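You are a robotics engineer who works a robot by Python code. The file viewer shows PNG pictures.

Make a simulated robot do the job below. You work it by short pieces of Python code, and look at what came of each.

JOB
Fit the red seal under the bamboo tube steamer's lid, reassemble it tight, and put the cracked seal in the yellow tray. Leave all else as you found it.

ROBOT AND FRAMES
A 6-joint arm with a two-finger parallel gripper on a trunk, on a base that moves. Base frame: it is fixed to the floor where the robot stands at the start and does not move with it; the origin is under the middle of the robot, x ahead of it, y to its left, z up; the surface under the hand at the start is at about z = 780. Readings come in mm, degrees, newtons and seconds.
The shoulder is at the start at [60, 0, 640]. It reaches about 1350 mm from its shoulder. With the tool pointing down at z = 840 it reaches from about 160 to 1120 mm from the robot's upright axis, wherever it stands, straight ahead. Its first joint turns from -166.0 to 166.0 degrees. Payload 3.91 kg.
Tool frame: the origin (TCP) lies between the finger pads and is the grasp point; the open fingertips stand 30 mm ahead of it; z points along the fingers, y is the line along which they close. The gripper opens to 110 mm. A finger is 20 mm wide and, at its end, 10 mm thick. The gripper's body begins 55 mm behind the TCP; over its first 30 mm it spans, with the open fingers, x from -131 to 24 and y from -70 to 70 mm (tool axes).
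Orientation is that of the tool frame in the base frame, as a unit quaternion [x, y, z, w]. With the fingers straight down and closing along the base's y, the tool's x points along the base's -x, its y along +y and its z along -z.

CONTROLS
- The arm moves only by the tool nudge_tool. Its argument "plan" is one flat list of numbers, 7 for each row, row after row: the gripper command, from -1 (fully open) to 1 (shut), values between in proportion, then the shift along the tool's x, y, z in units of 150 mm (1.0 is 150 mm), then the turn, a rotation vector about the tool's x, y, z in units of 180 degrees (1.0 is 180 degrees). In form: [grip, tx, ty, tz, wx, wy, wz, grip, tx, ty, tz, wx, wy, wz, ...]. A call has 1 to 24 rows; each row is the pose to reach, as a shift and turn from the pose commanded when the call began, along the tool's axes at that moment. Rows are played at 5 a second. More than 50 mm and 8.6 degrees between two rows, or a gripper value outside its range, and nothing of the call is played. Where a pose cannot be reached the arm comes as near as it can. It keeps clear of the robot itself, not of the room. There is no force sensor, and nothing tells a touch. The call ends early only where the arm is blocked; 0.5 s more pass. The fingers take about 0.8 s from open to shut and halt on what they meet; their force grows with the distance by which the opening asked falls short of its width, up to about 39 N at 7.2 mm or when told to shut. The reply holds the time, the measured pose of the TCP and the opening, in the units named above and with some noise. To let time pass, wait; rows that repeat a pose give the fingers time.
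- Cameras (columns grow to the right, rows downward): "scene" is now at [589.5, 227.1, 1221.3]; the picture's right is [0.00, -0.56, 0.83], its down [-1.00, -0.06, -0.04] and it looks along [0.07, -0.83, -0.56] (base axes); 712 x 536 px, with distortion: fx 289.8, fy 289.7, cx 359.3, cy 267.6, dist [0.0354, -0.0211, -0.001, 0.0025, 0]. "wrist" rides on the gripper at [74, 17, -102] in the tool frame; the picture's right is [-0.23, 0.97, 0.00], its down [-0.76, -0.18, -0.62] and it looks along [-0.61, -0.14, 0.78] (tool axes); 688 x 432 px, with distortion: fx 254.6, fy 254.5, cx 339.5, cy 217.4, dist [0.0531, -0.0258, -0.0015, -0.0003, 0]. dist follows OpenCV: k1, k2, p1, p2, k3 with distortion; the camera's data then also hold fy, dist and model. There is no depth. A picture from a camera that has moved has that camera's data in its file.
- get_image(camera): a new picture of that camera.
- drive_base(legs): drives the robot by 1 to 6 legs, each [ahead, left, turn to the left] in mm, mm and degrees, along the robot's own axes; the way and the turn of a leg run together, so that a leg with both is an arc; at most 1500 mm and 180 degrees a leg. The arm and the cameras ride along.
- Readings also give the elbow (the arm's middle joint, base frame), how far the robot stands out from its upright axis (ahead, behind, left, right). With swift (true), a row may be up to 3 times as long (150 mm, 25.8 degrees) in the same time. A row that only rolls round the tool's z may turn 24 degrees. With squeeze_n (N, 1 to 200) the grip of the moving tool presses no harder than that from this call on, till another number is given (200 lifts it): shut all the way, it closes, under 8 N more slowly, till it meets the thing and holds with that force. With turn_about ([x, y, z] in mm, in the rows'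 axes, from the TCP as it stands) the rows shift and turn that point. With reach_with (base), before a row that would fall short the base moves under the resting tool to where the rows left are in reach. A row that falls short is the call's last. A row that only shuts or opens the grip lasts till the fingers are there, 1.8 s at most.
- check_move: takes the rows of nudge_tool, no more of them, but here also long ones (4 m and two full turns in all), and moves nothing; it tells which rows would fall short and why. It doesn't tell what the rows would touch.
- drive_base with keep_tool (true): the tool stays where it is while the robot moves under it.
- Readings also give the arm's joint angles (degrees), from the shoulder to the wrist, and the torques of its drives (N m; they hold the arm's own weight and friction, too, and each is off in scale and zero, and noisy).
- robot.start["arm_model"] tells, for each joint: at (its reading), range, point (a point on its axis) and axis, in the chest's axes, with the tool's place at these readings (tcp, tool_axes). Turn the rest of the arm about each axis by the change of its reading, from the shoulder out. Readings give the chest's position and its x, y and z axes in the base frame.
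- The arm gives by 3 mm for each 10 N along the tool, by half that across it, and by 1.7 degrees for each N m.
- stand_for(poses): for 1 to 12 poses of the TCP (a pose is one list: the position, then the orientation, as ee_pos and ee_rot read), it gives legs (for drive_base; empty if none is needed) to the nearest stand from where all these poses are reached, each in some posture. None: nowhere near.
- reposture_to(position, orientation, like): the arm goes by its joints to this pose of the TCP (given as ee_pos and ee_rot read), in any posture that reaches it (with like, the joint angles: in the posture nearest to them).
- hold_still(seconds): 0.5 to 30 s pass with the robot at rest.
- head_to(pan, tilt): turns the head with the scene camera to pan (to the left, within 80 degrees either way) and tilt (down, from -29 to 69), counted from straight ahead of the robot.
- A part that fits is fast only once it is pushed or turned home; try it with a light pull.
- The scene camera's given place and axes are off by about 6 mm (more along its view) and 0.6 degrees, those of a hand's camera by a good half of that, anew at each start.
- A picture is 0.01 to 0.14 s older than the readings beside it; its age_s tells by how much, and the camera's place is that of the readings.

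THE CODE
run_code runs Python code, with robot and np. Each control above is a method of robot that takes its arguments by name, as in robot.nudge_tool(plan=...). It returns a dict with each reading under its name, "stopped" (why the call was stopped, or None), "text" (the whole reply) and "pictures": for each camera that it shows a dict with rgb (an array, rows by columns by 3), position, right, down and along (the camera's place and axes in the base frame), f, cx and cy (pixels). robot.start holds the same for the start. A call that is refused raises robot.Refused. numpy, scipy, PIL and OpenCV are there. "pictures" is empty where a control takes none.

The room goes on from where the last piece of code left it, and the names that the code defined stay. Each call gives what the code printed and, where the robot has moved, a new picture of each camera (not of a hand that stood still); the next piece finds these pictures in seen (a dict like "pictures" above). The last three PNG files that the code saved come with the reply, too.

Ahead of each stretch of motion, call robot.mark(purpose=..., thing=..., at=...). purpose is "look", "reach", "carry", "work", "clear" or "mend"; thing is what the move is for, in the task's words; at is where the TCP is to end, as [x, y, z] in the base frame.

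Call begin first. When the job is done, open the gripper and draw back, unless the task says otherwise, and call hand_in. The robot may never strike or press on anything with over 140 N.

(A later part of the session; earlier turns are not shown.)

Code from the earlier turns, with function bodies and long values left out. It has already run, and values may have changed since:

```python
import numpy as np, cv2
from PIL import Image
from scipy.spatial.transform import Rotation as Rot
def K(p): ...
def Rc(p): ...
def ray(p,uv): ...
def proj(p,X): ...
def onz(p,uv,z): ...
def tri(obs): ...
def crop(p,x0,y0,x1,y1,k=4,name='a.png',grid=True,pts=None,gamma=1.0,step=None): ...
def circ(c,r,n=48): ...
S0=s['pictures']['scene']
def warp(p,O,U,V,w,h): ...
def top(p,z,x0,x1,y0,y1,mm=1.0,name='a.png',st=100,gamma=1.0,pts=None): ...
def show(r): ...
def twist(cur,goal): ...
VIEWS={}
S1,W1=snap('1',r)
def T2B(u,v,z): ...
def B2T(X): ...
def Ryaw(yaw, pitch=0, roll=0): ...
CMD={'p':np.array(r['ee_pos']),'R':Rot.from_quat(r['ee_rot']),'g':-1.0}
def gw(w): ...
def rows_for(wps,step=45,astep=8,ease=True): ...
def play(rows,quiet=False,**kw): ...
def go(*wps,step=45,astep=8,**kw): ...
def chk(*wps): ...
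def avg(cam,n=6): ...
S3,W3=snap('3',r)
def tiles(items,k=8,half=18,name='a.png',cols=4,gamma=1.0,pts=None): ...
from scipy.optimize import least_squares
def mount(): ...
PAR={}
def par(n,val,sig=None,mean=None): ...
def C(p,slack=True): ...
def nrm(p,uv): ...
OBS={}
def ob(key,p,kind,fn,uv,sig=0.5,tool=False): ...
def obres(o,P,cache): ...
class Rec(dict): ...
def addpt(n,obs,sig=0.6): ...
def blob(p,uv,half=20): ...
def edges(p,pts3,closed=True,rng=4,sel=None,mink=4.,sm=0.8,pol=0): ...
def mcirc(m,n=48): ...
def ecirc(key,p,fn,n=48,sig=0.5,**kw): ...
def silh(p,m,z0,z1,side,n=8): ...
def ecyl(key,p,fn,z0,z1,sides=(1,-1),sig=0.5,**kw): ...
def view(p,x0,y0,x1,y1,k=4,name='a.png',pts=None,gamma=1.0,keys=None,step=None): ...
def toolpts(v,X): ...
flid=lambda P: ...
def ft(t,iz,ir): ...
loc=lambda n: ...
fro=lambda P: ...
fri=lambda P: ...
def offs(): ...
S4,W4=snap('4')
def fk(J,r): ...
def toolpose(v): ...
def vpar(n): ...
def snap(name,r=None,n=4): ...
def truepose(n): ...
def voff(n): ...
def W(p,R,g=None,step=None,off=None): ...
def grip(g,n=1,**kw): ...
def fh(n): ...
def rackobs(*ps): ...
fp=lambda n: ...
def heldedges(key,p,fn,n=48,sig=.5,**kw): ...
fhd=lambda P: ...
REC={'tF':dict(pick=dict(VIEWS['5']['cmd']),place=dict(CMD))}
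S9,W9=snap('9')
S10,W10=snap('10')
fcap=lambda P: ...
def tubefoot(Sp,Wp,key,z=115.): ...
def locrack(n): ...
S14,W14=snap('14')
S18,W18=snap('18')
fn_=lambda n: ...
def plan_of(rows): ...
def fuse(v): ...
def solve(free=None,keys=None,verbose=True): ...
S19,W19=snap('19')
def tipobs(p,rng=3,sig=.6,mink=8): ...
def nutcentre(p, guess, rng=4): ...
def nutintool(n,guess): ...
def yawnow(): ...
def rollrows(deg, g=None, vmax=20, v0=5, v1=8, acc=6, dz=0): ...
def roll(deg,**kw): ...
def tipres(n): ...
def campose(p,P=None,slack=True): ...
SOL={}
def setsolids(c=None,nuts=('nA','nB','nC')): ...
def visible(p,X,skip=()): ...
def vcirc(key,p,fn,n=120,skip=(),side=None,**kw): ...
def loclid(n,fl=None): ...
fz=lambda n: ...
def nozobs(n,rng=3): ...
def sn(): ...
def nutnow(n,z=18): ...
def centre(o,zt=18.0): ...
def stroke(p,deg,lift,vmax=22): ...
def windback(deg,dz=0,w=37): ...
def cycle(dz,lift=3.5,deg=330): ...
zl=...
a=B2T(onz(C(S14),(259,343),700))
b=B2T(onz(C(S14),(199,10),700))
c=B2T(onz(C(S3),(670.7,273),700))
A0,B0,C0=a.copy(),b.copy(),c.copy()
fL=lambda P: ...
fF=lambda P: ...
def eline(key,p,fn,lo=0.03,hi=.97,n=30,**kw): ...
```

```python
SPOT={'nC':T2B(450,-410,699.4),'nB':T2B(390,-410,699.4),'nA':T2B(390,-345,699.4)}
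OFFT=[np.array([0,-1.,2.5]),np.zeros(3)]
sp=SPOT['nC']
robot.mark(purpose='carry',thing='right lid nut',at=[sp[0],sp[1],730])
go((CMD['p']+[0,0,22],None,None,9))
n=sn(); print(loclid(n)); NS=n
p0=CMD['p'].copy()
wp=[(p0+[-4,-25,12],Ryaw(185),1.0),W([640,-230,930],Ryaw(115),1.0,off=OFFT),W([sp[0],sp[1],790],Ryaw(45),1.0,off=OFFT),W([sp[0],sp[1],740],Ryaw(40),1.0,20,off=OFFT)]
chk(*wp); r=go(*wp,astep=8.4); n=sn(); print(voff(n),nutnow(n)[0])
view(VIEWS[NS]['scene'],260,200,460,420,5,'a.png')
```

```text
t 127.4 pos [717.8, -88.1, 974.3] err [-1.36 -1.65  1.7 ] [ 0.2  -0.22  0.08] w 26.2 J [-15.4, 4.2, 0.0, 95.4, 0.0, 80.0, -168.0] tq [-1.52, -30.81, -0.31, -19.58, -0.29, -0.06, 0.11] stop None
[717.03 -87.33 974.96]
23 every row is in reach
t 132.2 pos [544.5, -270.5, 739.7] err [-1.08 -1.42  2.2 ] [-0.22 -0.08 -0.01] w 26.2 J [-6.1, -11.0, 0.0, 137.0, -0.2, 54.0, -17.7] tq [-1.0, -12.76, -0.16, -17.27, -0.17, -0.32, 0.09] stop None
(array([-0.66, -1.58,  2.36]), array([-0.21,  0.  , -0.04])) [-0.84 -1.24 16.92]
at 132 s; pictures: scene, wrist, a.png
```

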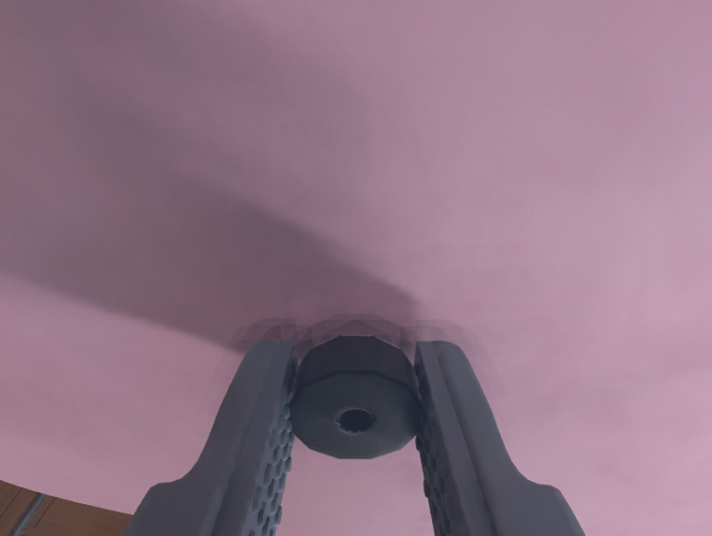

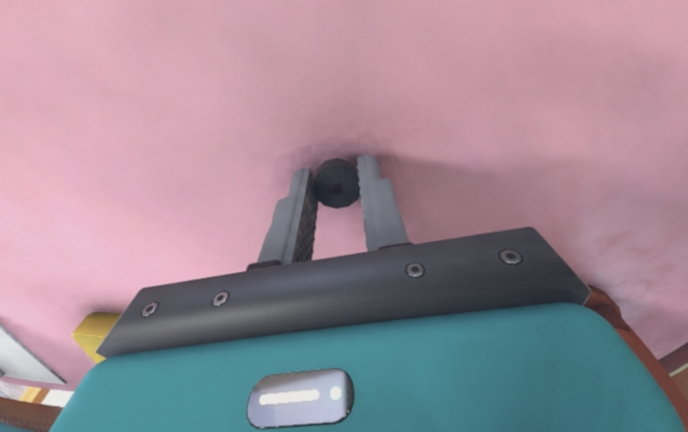

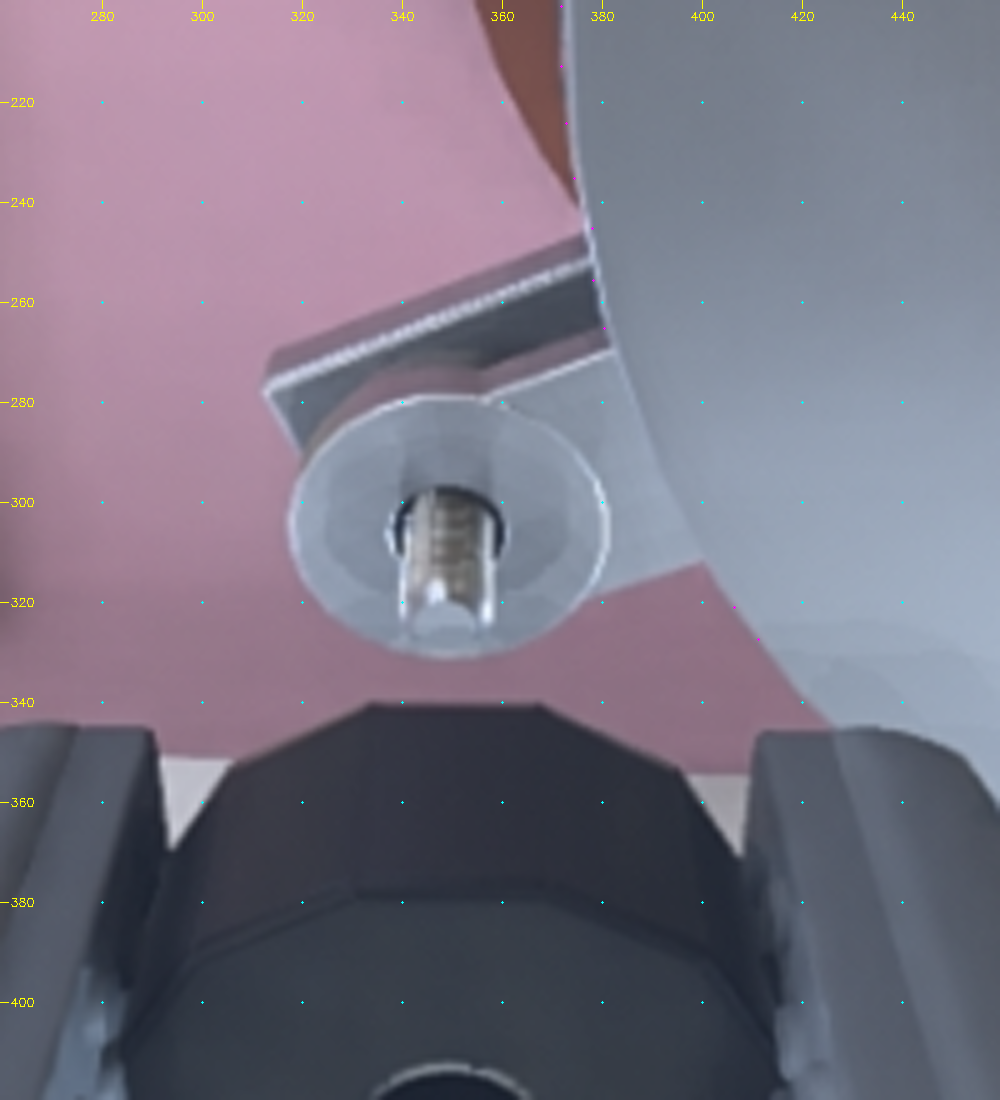

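```python
v=VIEWS[NS]
view(v['wrist'],300,100,380,200,10,'a.png')
par('earC',[719.4,-87.8,913,10.5]);fe=lambda P:P['earC']
ob('earC',v['scene'],'circ',fe,[(317.5,304),(325,287),(349,278.5),(373,287),(381.5,305),(372,323),(349,331),(326,323)],.5)
print(onz(C(v['scene']),[(349.3,304.7)],912.6),onz(C(v['scene']),[(349.3,304.7)],917))
for z in(910,912.6,915,918): print(z,proj(C(v['scene']),circ([719.4,-87.8,z],10.5,360)).min(0),proj(C(v['scene']),circ([719.4,-87.8,z],10.5,360)).max(0))
for z in(922,924,926): print(z,proj(C(v['scene']),[719.4,-87.8,z]),proj(C(v['wrist']),[719.4,-87.8,z]))
for m in('35',):
  for z in(910,912.6,915,918): print(m,z,proj(C(VIEWS[m]['scene']),circ([719.4,-87.8,z],10.5,360)).min(0))
Image.fromarray(cv2.resize((255*(VIEWS[n]['scene']['rgb'][290:400,270:440]/255.)**.6).astype(np.uint8),None,fx=6,fy=6,interpolation=cv2.INTER_CUBIC)).save('b.png')
```

```text
[[719.18 -87.67 912.6 ]] [[716.26 -88.59 917.  ]]
910 [318.89 274.63] [378.84 324.7 ]
912.6 [318.02 278.47] [379.37 329.31]
915 [317.18 282.18] [379.88 333.75]
918 [316.07 287.08] [380.55 339.57]
922 [348.05 322.35] [338.27 156.48]
924 [347.89 326.44] [338.26 157.83]
926 [347.73 330.7 ] [338.24 159.21]
35 910 [313.43 307.57]
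35 912.6 [312.18 313.42]
35 915 [310.95 319.16]
35 918 [309.32 326.81]
at 132 s; pictures: a.png, b.png
```

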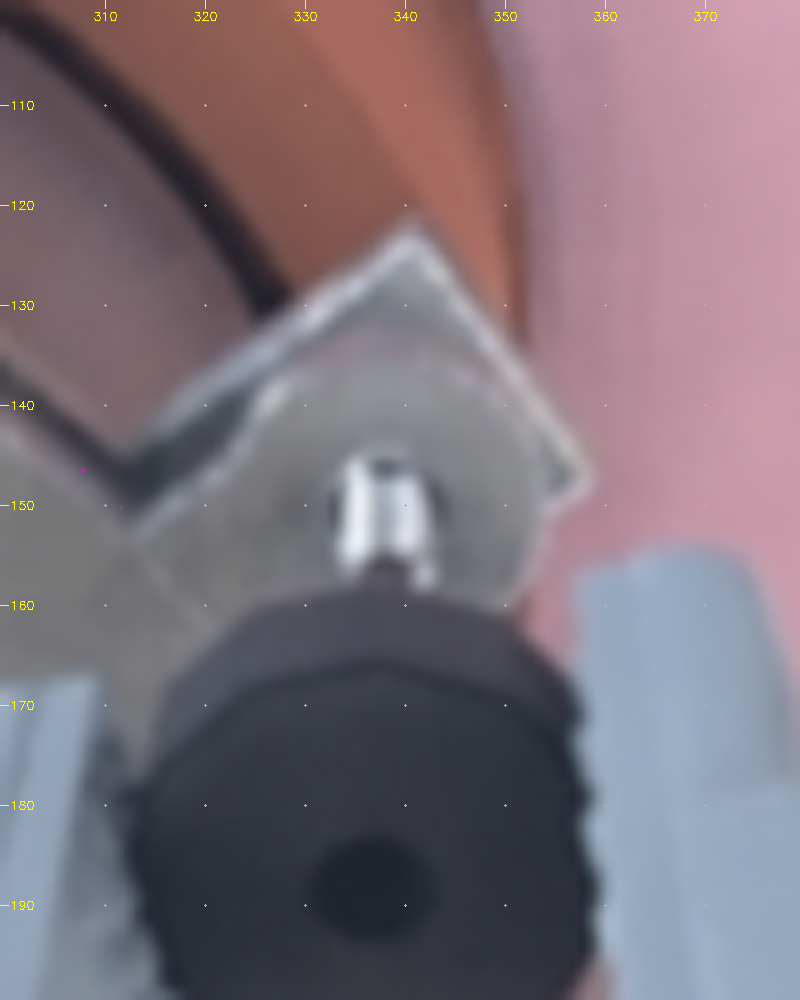

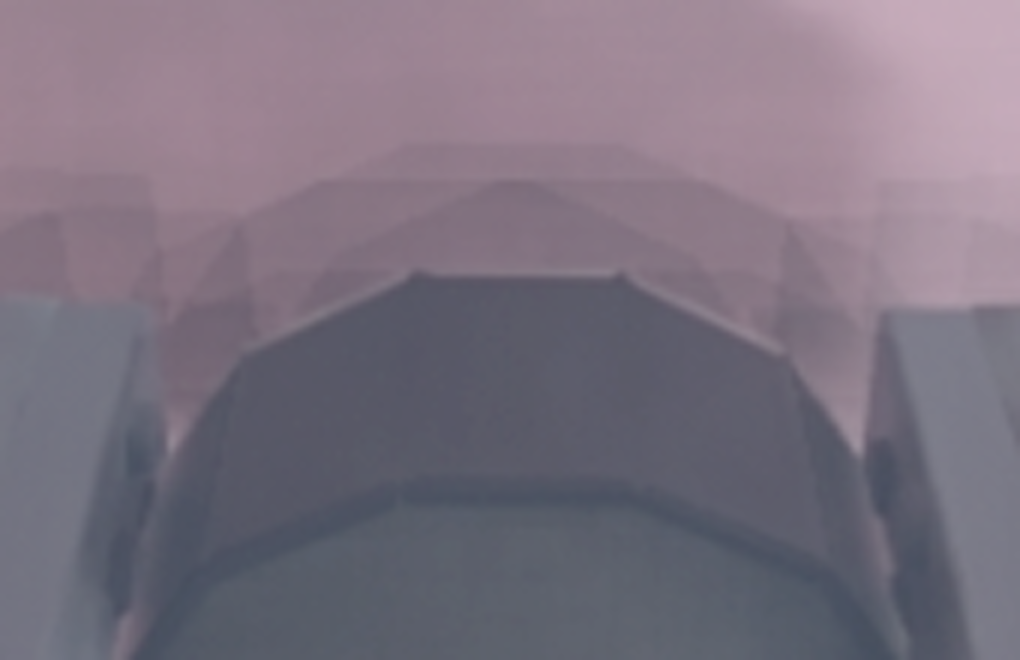

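```python
OBS.pop(('earC',NS,'scene'))
o=list(voff(n)); o[1]=o[1]*0
r=go(W([sp[0],sp[1],732],Ryaw(40),1.0,3,off=o)); n1=sn()
robot.mark(purpose='clear',thing='right lid nut',at=[sp[0],sp[1],775])
r=grip(gw(42)); n2=sn(); REC['nC']['table']=dict(CMD)
print(truepose(n1)[0],nutnow(n1)[:3],nutnow(n2)[:3])
tiles([(VIEWS[m]['scene'],(352,375),[]) for m in(n1,n2)]+[(VIEWS[m]['wrist'],(336,175),[]) for m in(n1,n2)],k=3,half=80,cols=4)
```

```text
t 133.4 pos [545.3, -270.2, 730.9] err [-0.94 -1.7   1.26] [-0.25  0.03 -0.01] w 26.2 J [-6.2, -10.3, 0.0, 137.4, -0.2, 53.0, -17.6] tq [-1.55, -12.67, -0.36, -16.41, -0.21, -0.34, 0.09] stop None
t 133.9 pos [545.0, -270.7, 730.8] err [-1.24 -2.2   1.16] [ 0.12 -0.32 -0.01] w 42.1 J [-6.1, -10.5, 0.0, 137.6, 0.0, 52.6, -17.8] tq [-1.08, -12.46, -0.2, -16.65, -0.23, -0.32, 0.06] stop None
[ 546.27 -269.48  731.75] (array([-0.63, -1.12, 17.08]), array([ 547.45, -269.99,  714.68]), [array([3. , 0.5]), array([ 1.1, -0.2])]) (array([-1.01, -0.09, 17.43]), array([ 546.47, -269.69,  714.6 ]), [array([-0.6, -0.1]), array([-0.2,  0. ])])
at 134 s; pictures: scene, wrist, a.png
```

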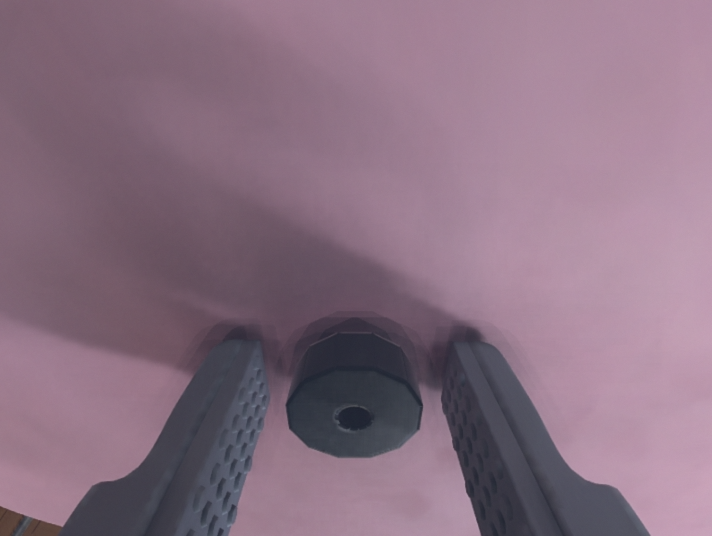

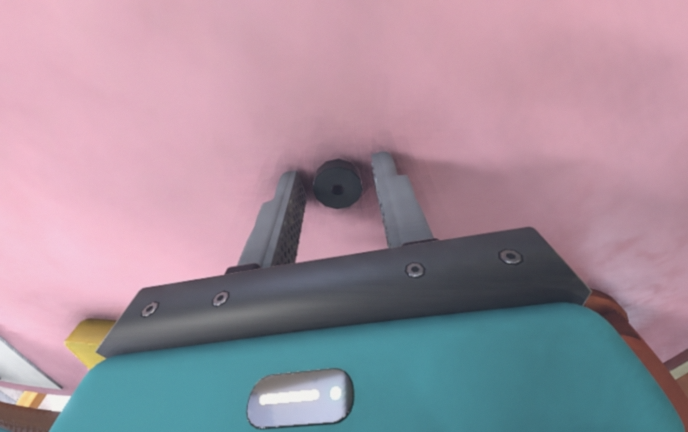

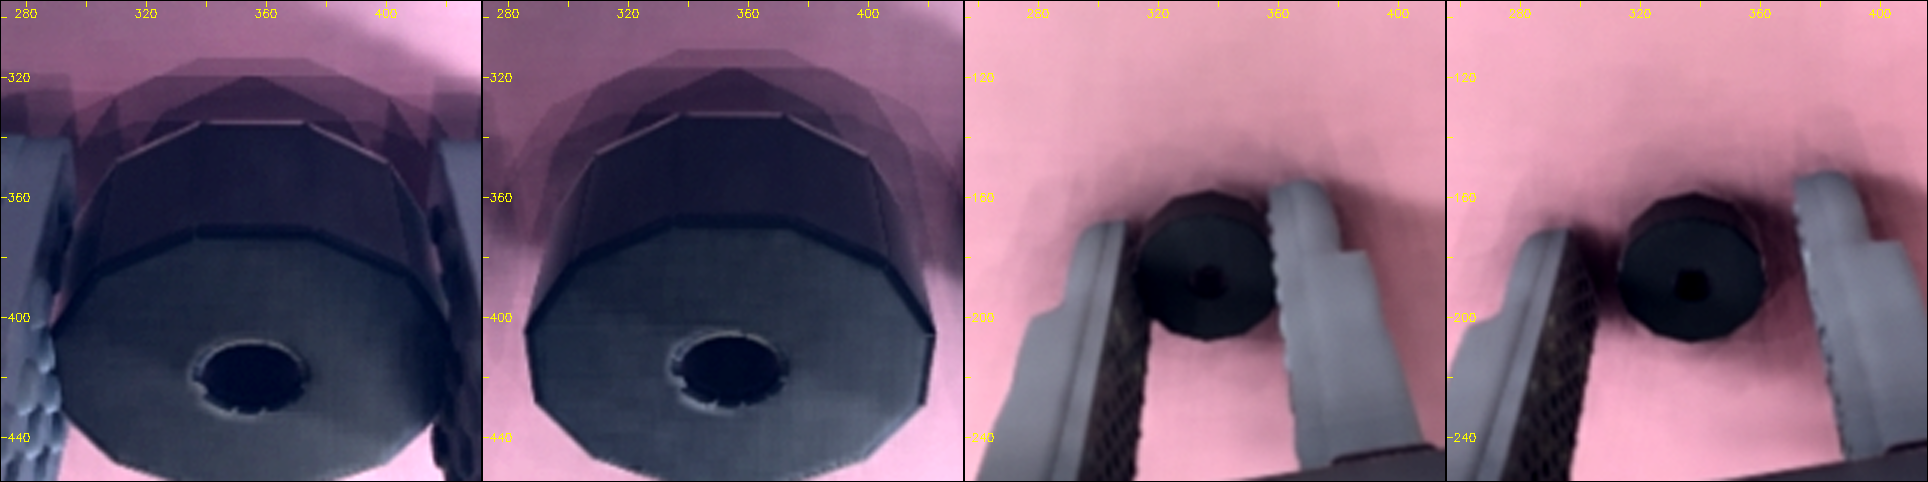

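```python
REC['nC']['tablepos']=nutnow(n2)[1]; REC['nC']['tableyaw']=40
def polyfit(n,X0,show=False):
    # fit the 12-sided knob (centre of its top, angle of a flat's normal) to its outline in both cameras
    v=VIEWS[n]; X=np.array(X0,float); ph=None; AP=13.25
    def poly(X,ph,dz,m=96):
        a=np.linspace(0,2*np.pi,m,endpoint=False); rr=np.full(m,13.45) if ph is None else AP/np.cos((a-ph+np.pi/12)%(np.pi/6)-np.pi/12)
        return np.c_[X[0]+rr*np.cos(a),X[1]+rr*np.sin(a),np.full(m,X[2]-dz)]
    sv=dict(SOL)
    for k in('nA','nB','nC'): SOL.pop(k,None)
    for it,rg in enumerate((5,2.5,2)):
        data=[]
        for c in('scene','wrist'):
            p=v[c];o=C(p)['position']
            for dz,side in((0.3,-1),(9.8,1)):
                P3=poly(X,ph,dz); d=P3[:,:2]-X[:2]; e=o[:2]-P3[:,:2]; cs=(d*e).sum(1)/np.linalg.norm(d,axis=1)/np.linalg.norm(e,axis=1)
                ok=(cs*side>0.08)&visible(p,P3)
                E=edges(p,P3,rng=rg*(1 if c=='scene' else .6),mink=5,sel=lambda i,u:ok[i])
                if len(E): data.append((C(p),E,dz,(.5 if c=='scene' else .6)*(1 if side<0 else 2)))
        pre=[(np.array(q['position']),ray(q,E),dz,s_,q['f']) for q,E,dz,s_ in data]
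        def res(x):
            out=[]
            for o,d,dz,s_,f in pre:
                t=(x[2]-dz-o[2])/d[:,2]; Y=o+d*t[:,None]; a=np.arctan2(Y[:,1]-x[1],Y[:,0]-x[0]); rr=np.hypot(Y[:,0]-x[0],Y[:,1]-x[1])
                out.append((rr*np.cos((a-x[3]+np.pi/12)%(np.pi/6)-np.pi/12)-x[4])*f/t/s_)
            return np.r_[np.concatenate(out),(x[4]-AP)/.05]
        best=min((least_squares(res,[*X,p0,AP],loss='cauchy') for p0 in([0,np.pi/18,np.pi/9] if ph is None else [ph])),key=lambda z:z.cost)
        X=best.x[:3];ph=best.x[3]
    SOL.update(sv)
    t,R=truepose(n)
    if show: tiles([(v[c],proj(C(v[c]),X),proj(C(v[c]),np.vstack([poly(X,ph,0,48),poly(X,ph,10,48)]))) for c in('scene','wrist')],k=4,half=80,cols=2)
    return R.inv().apply(X-t),X,np.degrees(ph)%30,np.median(np.abs(best.fun))
for m,g in(('19',PAR['nC']),('20',PAR['nC']),('21',PAR['nC']),(n2,REC['nC']['tablepos'])): print(m,polyfit(m,g))
nB=PAR['nB'].copy()
robot.mark(purpose='reach',thing='far left lid nut',at=[nB[0],nB[1],946])
OFFS=[np.array([0,-1.,2.8]),np.array([0.05,0.05,0.0])]
wp=[W([sp[0],sp[1],770],Ryaw(40),gw(42),20,off=o),W([560,-230,940],Ryaw(-5),gw(44),off=OFFS),W([600,-100,1015],Ryaw(-45),gw(44),off=OFFS),W([670,70,1012],Ryaw(-100),gw(44),off=OFFS),W([*nB[:2],972],Ryaw(-112),gw(44),25,off=OFFS)]
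chk(*wp); r=go(*wp,astep=8.4); n=sn(); print(loclid(n)); o=polyfit(n,nB,True); print(o,nutintool(n,nB)[:3])
```

```text
19 (array([ 0.05, -0.53, 44.42]), array([719.51, -87.67, 928.24]), np.float64(27.830825341825324), np.float64(0.24824776506110116))
20 (array([ 0.46,  0.  , 16.6 ]), array([719.22, -88.36, 927.94]), np.float64(28.060313649302437), np.float64(0.24150299098629965))
21 (array([ 0.48,  0.02, 17.28]), array([718.75, -88.15, 927.7 ]), np.float64(28.098847008387164), np.float64(0.2525074585324751))
39 (array([-0.68,  0.  , 17.52]), array([ 546.15, -269.83,  714.5 ]), np.float64(9.96573100749944), np.float64(0.2621908751939168))
23 every row is in reach
t 138.9 pos [681.5, 86.3, 972.9] err [ 1.13 -2.    3.7 ] [-0.24 -0.14  0.14] w 43.1 J [-29.0, 12.1, 0.0, 85.7, -0.3, 82.0, 157.0] tq [-0.69, -38.3, -0.11, -19.36, -0.27, -0.19, 0.09] stop None
[681.54  87.16 973.13]
(array([-0.36, -1.56, 44.81]), array([680.06,  87.19, 928.31]), np.float64(27.81909122034739), np.float64(0.22352234107762053)) (array([-0.38, -1.55, 44.82]), array([680.06,  87.17, 928.31]), [array([-0., -0.]), array([-0.,  0.])])
at 139 s; pictures: scene, wrist, a.png
```

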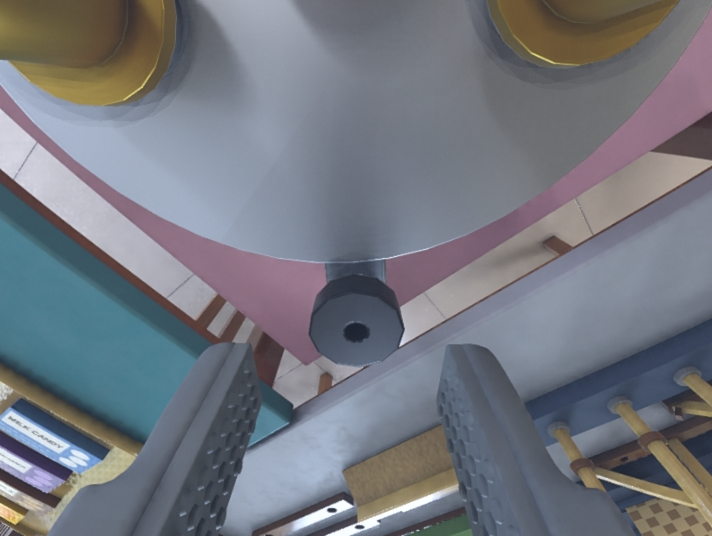

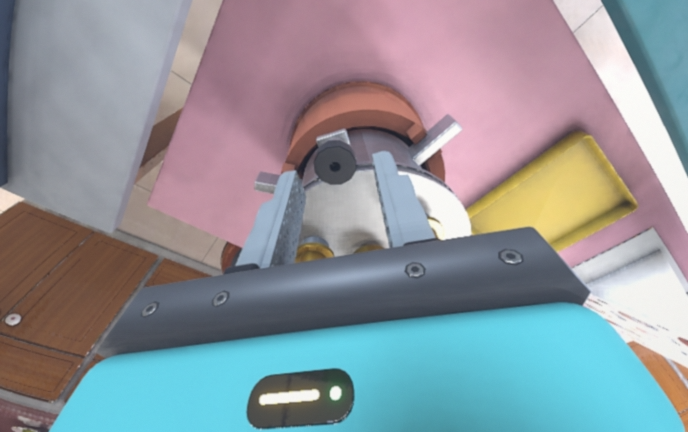

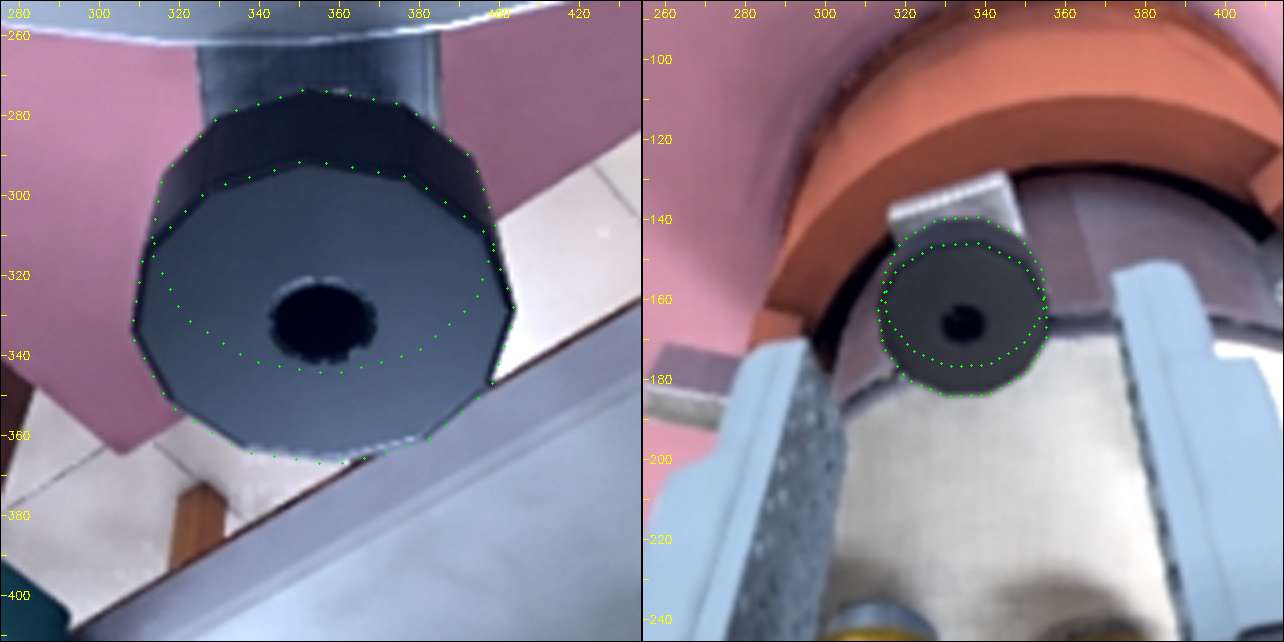

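```python
def nutnow(n,z=18):
    t,R=truepose(n); return polyfit(n,t+R.apply([0,0,z]))
def shift_to(o,zt):
    return CMD['p']+CMD['R'].apply([o[0],o[1],o[2]-zt])
def unscrew(name,o,yaw0):
    X=PAR[name]
    robot.mark(purpose='reach',thing=THING[name],at=[X[0],X[1],946])
    go((shift_to(o[0],17.5)+[0,0,.6],Ryaw(yaw0),gw(39),8),astep=5)
    zl=928.
    robot.mark(purpose='work',thing=THING[name],at=[X[0],X[1],952])
    for i in range(6):
        if i: windback(-330,-2.7)
        n=sn(); o=nutnow(n); print('  open',n,o[0],'flat-yaw %.1f'%((o[2]-yawnow()+15)%30-15),'fit %.2f'%o[3])
        assert o[3]<1 and np.linalg.norm(o[0][:2])<2.5 and 15<o[0][2]<22
        d=o[0].copy(); d[2]=18+(d[2]-18)*(abs(d[2]-18)>1.2)*.7; d[:2]*=0.7*(np.linalg.norm(d[:2])>0.6)
        r=stroke(centre(d,18),330,3.5 if i else 2.5); n=sn(); t=loclid(n); o=nutnow(n); zo=t[2]-CMD['p'][2]
        print('  shut',n,o[0],'flat-yaw %.1f'%((o[2]-yawnow()+15)%30-15),'nut',o[1],'zoff %.1f'%zo)
        assert abs((o[2]-yawnow()+15)%30-15)<8 and np.linalg.norm(o[1][:2]-X[:2])<3
        if o[1][2]-zl>2.3 and i>=3: print('free'); return n,o
        zl=o[1][2]
    raise RuntimeError('not free')
THING={'nA':'near lid nut','nB':'far left lid nut','nC':'right lid nut'}
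n,o=unscrew('nB',o,-122.2)
```

```text
t 140.5 pos [678.9, 87.4, 944.7] err [ 0.09 -1.12  2.21] [-0.2  -0.11  0.1 ] w 39.2 J [-29.1, 12.0, 0.0, 88.7, -0.2, 79.1, 167.3] tq [-1.24, -37.55, -0.29, -19.41, -0.33, -0.06, 0.06] stop None
  open 41 [ 2.09  0.34 17.63] flat-yaw -0.3 fit 0.29
t 145.2 pos [679.0, 87.7, 946.0] err [-0.79 -1.93  1.01] [-0.22 -0.06 -0.14] w 26.1 J [-29.2, 12.2, 0.0, 88.4, -0.2, 79.4, -162.4] tq [-2.86, -40.77, -0.42, -22.15, 0.1, -0.54, 0.16] stop None
  shut 42 [ 1.21  0.08 17.75] flat-yaw -0.2 nut [680.14  87.47 928.73] zoff 1.5
t 149.4 pos [679.6, 90.9, 946.0] err [-0.19  1.27  3.71] [ 0.1   0.06 -0.16] w 37.0 J [-29.1, 12.3, 0.0, 88.3, 0.0, 79.1, 167.5] tq [-0.89, -38.62, -0.48, -18.95, -0.2, -0.07, 0.09] stop None
  open 43 [-0.64  0.91 17.38] flat-yaw -0.3 fit 0.30
t 154.3 pos [679.6, 88.0, 947.0] err [-0.5  -0.91  1.21] [ 0.22  0.06 -0.14] w 26.3 J [-29.0, 12.0, 0.0, 88.5, 0.2, 79.1, -162.6] tq [-1.01, -42.82, -0.16, -23.81, -0.29, -0.15, 0.04] stop None
  shut 44 [ 0.06 -0.17 18.21] flat-yaw -0.1 nut [679.59  87.13 928.4 ] zoff 0.8
t 158.4 pos [680.3, 88.4, 945.8] err [ 0.2  -0.51  2.71] [-0.2  -0.11  0.1 ] w 37.3 J [-29.1, 12.2, 0.0, 88.5, -0.2, 79.1, 167.4] tq [-0.73, -38.01, -0.25, -19.5, -0.22, -0.03, 0.06] stop None
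  open 45 [-0.46  0.54 17.1 ] flat-yaw 0.1 fit 0.28
t 163.4 pos [679.4, 88.1, 946.4] err [-0.84 -0.34 -0.19] [0.   0.   0.08] w 26.2 J [-29.1, 12.1, 0.0, 88.4, 0.0, 79.3, -162.7] tq [-1.85, -43.04, -0.27, -23.2, -0.26, -0.28, 0.03] stop None
  shut 46 [ 0.02 -0.12 18.31] flat-yaw 0.0 nut [679.32  87.12 928.82] zoff 0.5
t 167.9 pos [679.9, 86.6, 947.0] err [-0.34 -1.84  3.11] [ 0.01 -0.26 -0.16] w 37.2 J [-29.1, 12.2, 0.0, 88.3, -0.3, 79.2, 167.5] tq [-0.77, -37.96, -0.04, -19.46, -0.23, -0.1, 0.1] stop None
  open 47 [ 0.33 -0.54 16.56] flat-yaw -1.1 fit 0.39
t 172.5 pos [678.7, 87.4, 947.5] err [-1.34 -1.43 -0.89] [-0.14  0.08  0.11] w 26.0 J [-29.1, 12.1, 0.0, 88.2, 0.0, 79.5, -162.7] tq [-2.23, -43.35, -0.16, -24.48, -0.02, -0.35, 0.07] stop None
  shut 48 [ 0.09 -0.08 17.52] flat-yaw -6.6 nut [679.56  87.31 930.78] zoff -0.1
t 176.6 pos [678.5, 87.7, 947.5] err [-1.54 -1.13  1.81] [-0.04 -0.16 -0.16] w 37.1 J [-29.1, 12.2, 0.0, 88.2, -0.1, 79.4, 167.6] tq [-0.99, -37.97, -0.1, -19.56, -0.25, -0.03, 0.03] stop None
  open 49 [ 0.64  0.63 17.13] flat-yaw -0.0 fit 0.35
t 181.3 pos [681.5, 88.5, 951.1] err [ 0.84 -0.48  1.91] [0.11 0.03 0.11] w 25.7 J [-29.0, 12.2, 0.0, 87.8, 0.1, 79.8, -162.8] tq [-1.31, -38.08, -0.27, -19.31, -0.35, -0.27, 0.1] stop None
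  shut 50 [ 1.18  0.06 17.57] flat-yaw 0.3 nut [681.24  87.71 934.68] zoff 3.1
free
at 181 s; pictures: scene, wrist
```

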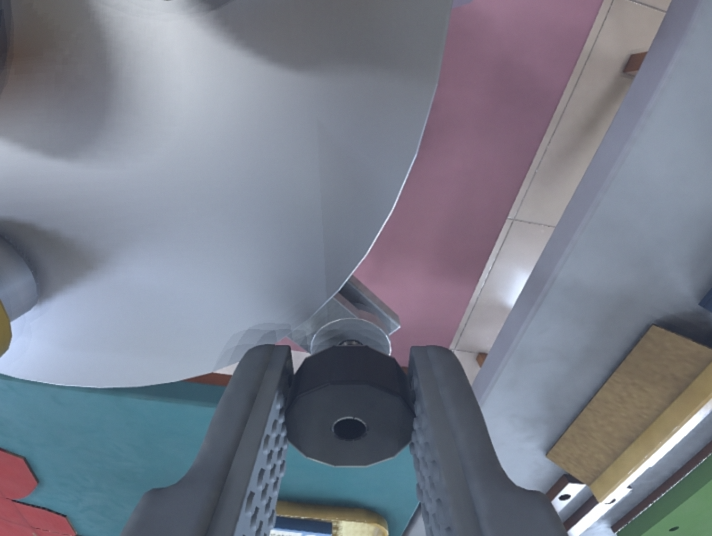

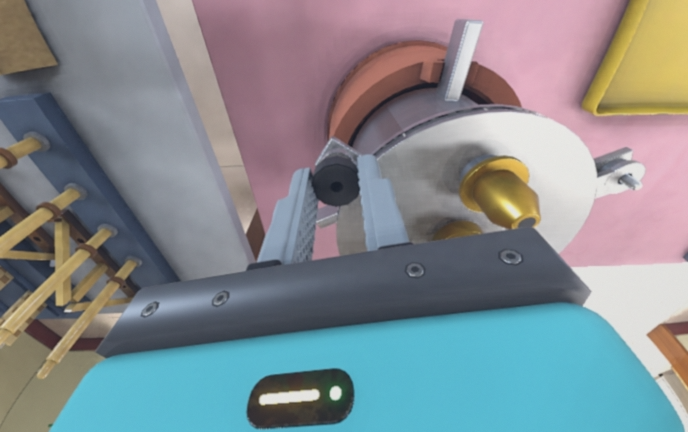

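```python
def parknut(name,via,nutz):
    sp=SPOT[name]; y0=yawnow()%360
    robot.mark(purpose='carry',thing=THING[name],at=[sp[0],sp[1],732])
    p0=CMD['p'].copy(); off=[np.array([-0.7,-1.5,2.0]),np.zeros(3)]
    wp=[(p0+[0,0,14],None,1.0,7)]+via+[W([sp[0],sp[1],790],Ryaw(45),1.0,off=off),W([sp[0],sp[1],742],Ryaw(40),1.0,20,off=off)]
    go(*wp,astep=8.4); n=sn(); off=[voff(n)[0]*[1,1,.5]+[0,0,.7],np.zeros(3)]
    go(W([sp[0],sp[1],699.4+15.2+nutz+.2],Ryaw(40),1.0,3.5,off=off))
    robot.mark(purpose='clear',thing=THING[name],at=[sp[0],sp[1],770])
    grip(gw(42)); n=sn(); o=nutnow(n); print('on table',o)
    REC[name]=dict(table=dict(CMD),tablepos=o[1],tableyaw=o[2]); return off
off=parknut('nB',[W([678,80,1000],Ryaw(195),1.0,25,off=OFFS),W([590,-110,1003],Ryaw(140),1.0,off=OFFS),W([520,-250,900],Ryaw(85),1.0,off=OFFS)],o[0][2])
nA=PAR['nA'].copy(); sp=SPOT['nB']
robot.mark(purpose='reach',thing=THING['nA'],at=[nA[0],nA[1],946])
wp=[W([sp[0],sp[1],770],Ryaw(40),gw(42),20,off=off),W([490,-250,900],Ryaw(-10),gw(44),off=OFFS),W([520,-110,995],Ryaw(-70),gw(44),off=OFFS),W([*nA[:2],970],Ryaw(-118),gw(44),25,off=OFFS)]
chk(*wp); r=go(*wp,astep=8.4); n=sn(); print(loclid(n)); o=polyfit(n,nA,True); print(o)
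```

```text
t 187.3 pos [488.1, -286.2, 753.5] err [-0.5  -1.08  4.  ] [ 0.25 -0.03  0.19] w 25.7 J [-7.0, -18.1, 0.0, 140.9, 0.3, 57.0, -18.2] tq [-1.64, -5.54, -0.09, -17.55, -0.24, -0.22, 0.11] stop None
t 187.9 pos [488.2, -285.9, 744.1] err [-0.4  -0.78  4.1 ] [0.18 0.19 0.13] w 25.7 J [-7.1, -17.5, 0.0, 141.7, 0.3, 55.6, -17.1] tq [-1.02, -6.67, -0.14, -17.0, -0.13, -0.35, 0.02] stop None
t 189.1 pos [487.8, -286.5, 732.3] err [-0.25 -0.37  2.72] [0.22 0.08 0.13] w 25.7 J [-7.1, -16.8, 0.0, 142.7, 0.3, 53.9, -17.1] tq [-0.71, -6.18, -0.25, -15.78, -0.15, -0.23, 0.04] stop None
t 189.8 pos [488.0, -286.3, 730.2] err [-0.05 -0.17  0.62] [0.18 0.19 0.13] w 41.9 J [-7.1, -16.6, 0.0, 142.6, 0.3, 53.8, -17.1] tq [-0.85, -7.17, -0.25, -16.64, -0.11, -0.37, 0.03] stop None
on table (array([ 0.67, -0.02, 17.87]), array([ 488.05, -286.4 ,  712.87]), np.float64(10.098279636553075), np.float64(0.1880402706529141))
23 every row is in reach
t 195.1 pos [547.3, -33.2, 968.3] err [-0.93 -0.2   1.1 ] [ 0.42 -0.13  0.01] w 44.1 J [-29.9, -5.2, 0.0, 106.3, 0.0, 78.6, 164.2] tq [-0.85, -21.3, -0.11, -19.04, -0.27, -0.05, 0.04] stop None
[547.06 -33.91 968.59]
(array([ 0.37,  0.52, 40.54]), array([547.78, -33.65, 928.05]), np.float64(27.47080502525619), np.float64(0.19543438226201557))
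at 195 s; pictures: scene, wrist, a.png
```

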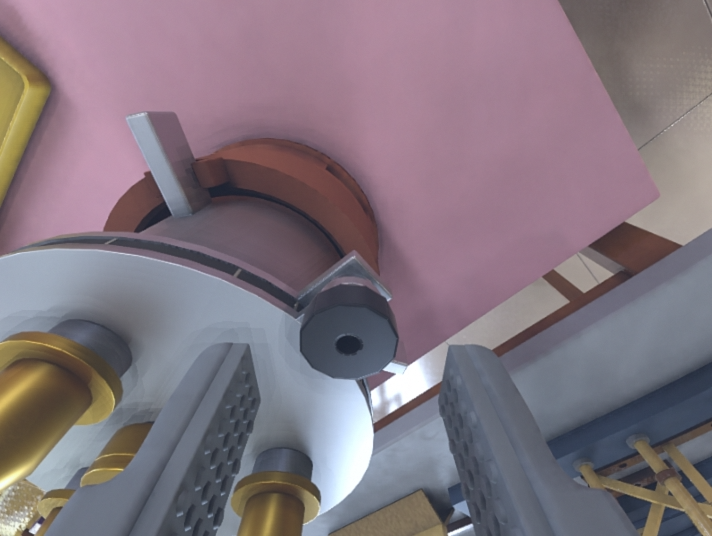

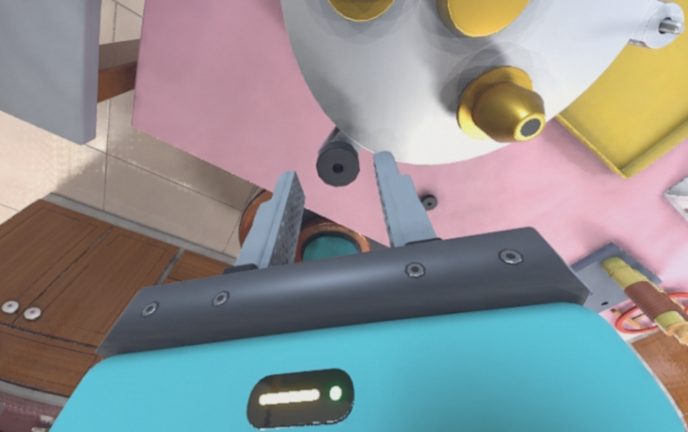

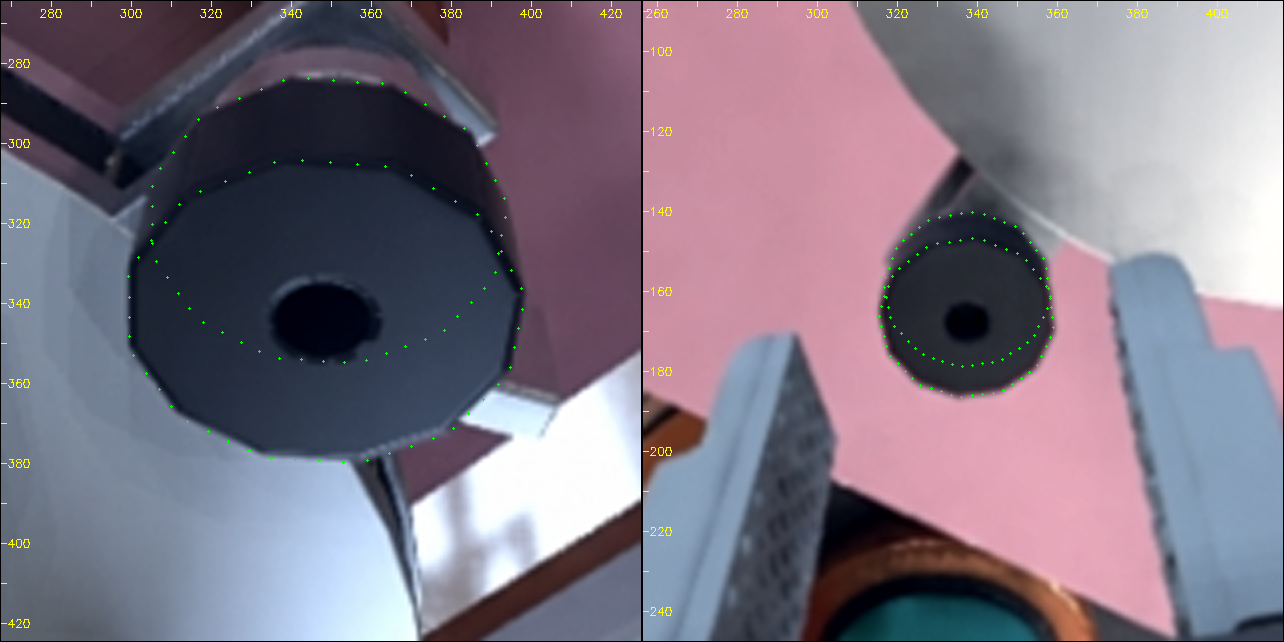

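```python
n,o=unscrew('nA',o,-122.5)
```

```text
t 196.7 pos [548.3, -35.5, 947.0] err [-0.58 -2.56  2.24] [0.1  0.06 0.14] w 38.5 J [-29.8, -4.9, 0.0, 108.1, 0.0, 76.6, 168.3] tq [-1.16, -20.53, -0.34, -18.92, -0.28, -0.18, 0.1] stop None
  open 54 [ 0.75 -1.14 19.66] flat-yaw -0.4 fit 0.23
t 201.3 pos [548.9, -34.1, 947.7] err [ 0.41 -2.04  1.61] [-0.11 -0.03  0.04] w 26.3 J [-29.9, -4.8, 0.0, 108.0, 0.0, 76.8, -161.6] tq [-1.49, -19.69, -0.18, -21.09, -0.18, -1.37, 0.12] stop None
  shut 55 [ 0.65  0.05 19.58] flat-yaw -0.4 nut [547.87 -34.47 929.24] zoff 2.7
t 205.6 pos [547.4, -32.4, 947.3] err [-1.09 -0.34  3.91] [ 0.05  0.16 -0.17] w 37.2 J [-29.9, -4.8, 0.0, 108.1, 0.0, 76.5, 168.7] tq [-1.71, -20.61, -0.58, -18.91, -0.31, -0.19, 0.05] stop None
  open 56 [-0.26  0.96 17.98] flat-yaw -0.3 fit 0.26
t 210.7 pos [547.2, -34.1, 947.0] err [-1.76 -1.52  0.11] [-0.05  0.22  0.04] w 25.8 J [-29.7, -4.8, 0.0, 108.0, 0.1, 76.8, -161.9] tq [-0.41, -22.74, 0.0, -23.66, -0.95, -0.89, 0.13] stop None
  shut 57 [ 0.31  0.06 17.67] flat-yaw 0.2 nut [547.88 -34.65 930.22] zoff 1.0
t 214.8 pos [548.7, -34.2, 946.1] err [-0.26 -1.62  1.91] [ 0.01 -0.26 -0.11] w 36.8 J [-29.9, -4.9, 0.0, 108.3, -0.3, 76.3, 168.7] tq [-1.04, -20.67, -0.19, -18.98, -0.22, -0.03, 0.04] stop None
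  open 58 [-0.37 -0.1  17.96] flat-yaw 0.8 fit 0.19
t 219.7 pos [547.8, -33.7, 947.9] err [-1.16 -1.12  0.21] [-0.17  0.2   0.04] w 26.0 J [-29.9, -4.8, 0.0, 108.0, 0.1, 76.9, -161.6] tq [-0.61, -23.18, -0.33, -23.41, -0.38, -1.0, 0.14] stop None
  shut 59 [ 1.04  0.08 17.31] flat-yaw -13.7 nut [547.67 -34.55 931.02] zoff 0.6
Traceback (most recent call last):
  File "code53", line 1, in <module>
    n,o=unscrew('nA',o,-122.5)
        ~~~~~~~^^^^^^^^^^^^^^^
  File "code51", line 19, in unscrew
    assert abs((o[2]-yawnow()+15)%30-15)<8 and np.linalg.norm(o[1][:2]-X[:2])<3
           ^^^^^^^^^^^^^^^^^^^^^^^^^^^^^^^^^^^^^^^^^^^^^^^^^^^^^^^^^^^^^^^^^^^^
AssertionError
at 220 s; pictures: scene, wrist
```

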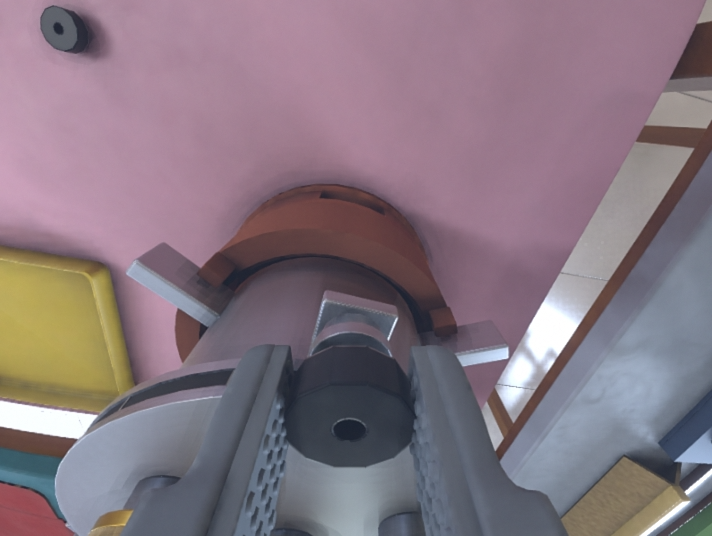

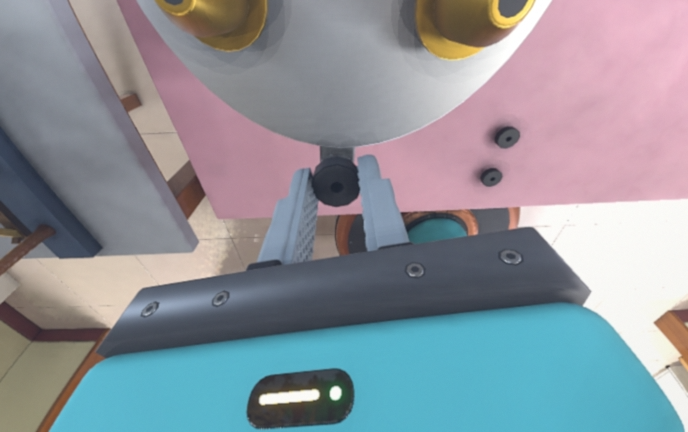

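```python
zl=931.0; X=PAR['nA']
for i in range(3):
    windback(-330,-2.7)
    n=sn(); o=nutnow(n); print('  open',n,o[0],'flat-yaw %.1f'%((o[2]-yawnow()+15)%30-15),'fit %.2f'%o[3])
    assert o[3]<1 and np.linalg.norm(o[0][:2])<2.5 and 15<o[0][2]<22
    d=o[0].copy(); d[2]=18+(d[2]-18)*(abs(d[2]-18)>1.2)*.7; d[:2]*=0.7*(np.linalg.norm(d[:2])>0.6)
    r=stroke(centre(d,18),330,3.5); n=sn(); t=loclid(n); o=nutnow(n); zo=t[2]-CMD['p'][2]
    print('  shut',n,o[0],'nut',o[1],'zoff %.1f'%zo)
    assert np.linalg.norm(o[1][:2]-X[:2])<3
    if o[1][2]-zl>2.0: print('free'); break
    zl=o[1][2]
```

```text
t 224.0 pos [548.6, -33.8, 947.1] err [-0.36 -1.22  2.11] [ 0.05  0.16 -0.27] w 36.8 J [-29.8, -4.8, 0.0, 108.1, 0.1, 76.5, 168.6] tq [-1.64, -20.83, -0.31, -19.54, -0.35, -0.02, 0.05] stop None
  open 60 [ 0.34  0.19 16.64] flat-yaw -0.2 fit 0.25
t 229.0 pos [549.7, -34.8, 949.8] err [ 0.74 -2.22  0.36] [-0.19  0.31 -0.09] w 26.0 J [-29.7, -4.9, 0.0, 107.8, 0.1, 77.0, -161.7] tq [-1.42, -24.5, -0.11, -22.58, -0.39, -0.27, 0.07] stop None
  shut 61 [-0.2   0.06 18.27] nut [547.47 -35.21 932.  ] zoff 0.8
t 233.1 pos [548.0, -32.2, 948.0] err [-0.96  0.38  1.26] [-0.06  0.1  -0.11] w 37.0 J [-29.8, -4.8, 0.0, 107.9, 0.1, 76.8, 168.4] tq [-1.05, -20.61, -0.35, -19.63, -0.25, -0.01, 0.07] stop None
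  open 62 [-1.56  0.47 17.5 ] flat-yaw 0.2 fit 0.22
t 237.7 pos [547.7, -35.0, 953.5] err [-0.95 -1.32  3.26] [ 0.42 -0.25  0.27] w 26.2 J [-29.7, -5.2, 0.0, 107.7, 0.0, 76.9, -162.0] tq [-1.61, -19.53, -0.16, -16.3, -0.1, 1.04, 0.08] stop None
  shut 63 [-1.24  0.02 17.44] nut [546.36 -36.91 937.38] zoff 4.6
Traceback (most recent call last):
  File "code54", line 10, in <module>
    assert np.linalg.norm(o[1][:2]-X[:2])<3
           ^^^^^^^^^^^^^^^^^^^^^^^^^^^^^^^^
AssertionError
at 238 s; pictures: scene, wrist
```

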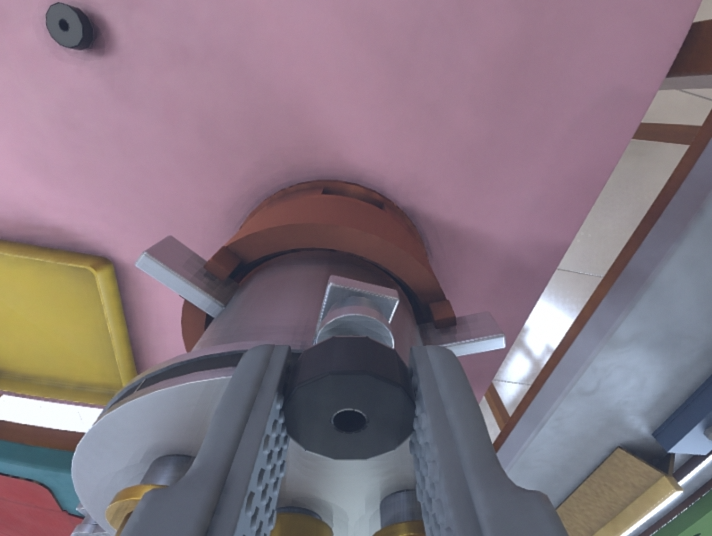

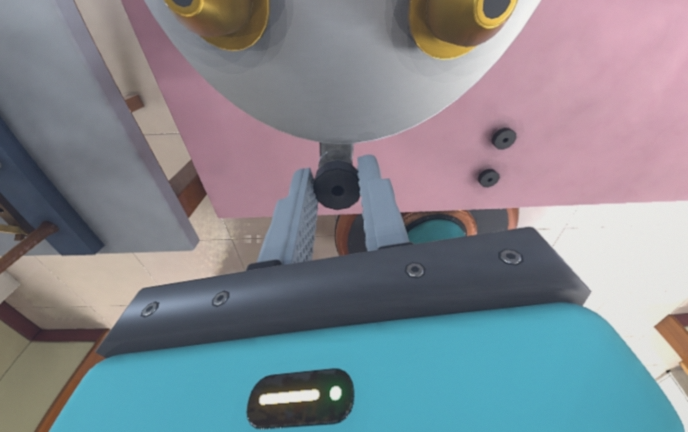

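```python
off=parknut('nA',[W([540,-48,990],Ryaw(195),1.0,25,off=OFFS),W([495,-170,930],Ryaw(125),1.0,off=OFFS)],17.5)
sp=SPOT['nA']; cap=PAR['cap'][:2].copy(); RL=Ryaw(72.5)
robot.mark(purpose='reach',thing='steamer lid, by its brass cap',at=[cap[0],cap[1],947])
wp=[W([sp[0],sp[1],770],Ryaw(40),gw(42),20,off=off),W([478,-215,900],Ryaw(48),gw(43),off=OFFS),W([540,-135,1010],Ryaw(60),gw(43),off=OFFS),W([630,-30,1020],RL,gw(43),off=OFFS),W([*cap,1000],RL,gw(43),20,off=OFFS)]
chk(*wp); r=go(*wp,astep=8.4); setsolids(nuts=()); n=sn(); NL0=n; print(loclid(n),voff(n))
pp=np.vstack([mcirc(PAR['lid'],200),mcirc(PAR['cap'])]+[circ([*PAR[k][:2],912.6],10.5,24) for k in('nA','nB','nC')])
view(VIEWS[n]['scene'],0,0,712,536,2,'a.png',pts=pp,step=50);view(VIEWS[n]['wrist'],120,0,560,290,3,'b.png',pts=pp)
```

```text
t 243.0 pos [472.4, -223.9, 749.8] err [ 1.71 -1.26 -0.64] [-0.12  0.32 -0.07] w 26.2 J [-17.2, -16.2, 0.0, 139.9, 0.1, 56.4, -7.7] tq [-1.6, -8.46, -0.21, -17.0, -0.29, -0.31, 0.06] stop None
t 244.5 pos [472.7, -223.9, 740.5] err [ 2.01 -1.26  0.5 ] [ 0.07  0.15 -0.12] w 26.2 J [-17.5, -15.6, 0.0, 140.7, 0.1, 54.9, -6.4] tq [-0.83, -8.26, -0.31, -16.7, -0.15, -0.34, 0.04] stop None
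t 245.6 pos [467.0, -223.9, 734.1] err [-1.49 -0.57  2.74] [ 0.11  0.04 -0.12] w 26.2 J [-17.6, -15.5, 0.0, 141.4, 0.1, 54.1, -6.2] tq [-1.53, -7.54, -0.3, -16.84, -0.19, -0.33, 0.08] stop None
t 246.1 pos [466.9, -224.2, 734.1] err [-1.59 -0.87  2.74] [ 0.18  0.19 -0.12] w 42.0 J [-17.6, -15.5, 0.0, 141.4, 0.2, 54.1, -6.3] tq [-1.21, -7.73, -0.27, -16.72, -0.25, -0.27, 0.08] stop None
on table (array([-1.49,  0.08, 19.66]), array([ 468.65, -223.3 ,  714.41]), np.float64(10.26531207765483), np.float64(0.24298084211686666))
15 every row is in reach
t 250.4 pos [646.5, -10.9, 997.8] err [-2.87 -0.3   0.6 ] [ 0.12 -0.04  0.09] w 42.0 J [-24.8, 2.9, 0.0, 94.4, 0.0, 82.4, -31.6] tq [-0.81, -29.58, -0.24, -19.34, -0.21, -0.35, 0.08] stop None
[645.34 -10.96 999.17] (array([-4.03, -0.36,  1.97]), array([ 0.13, -0.08,  0.08]))
at 250 s; pictures: scene, wrist, a.png, b.png
```

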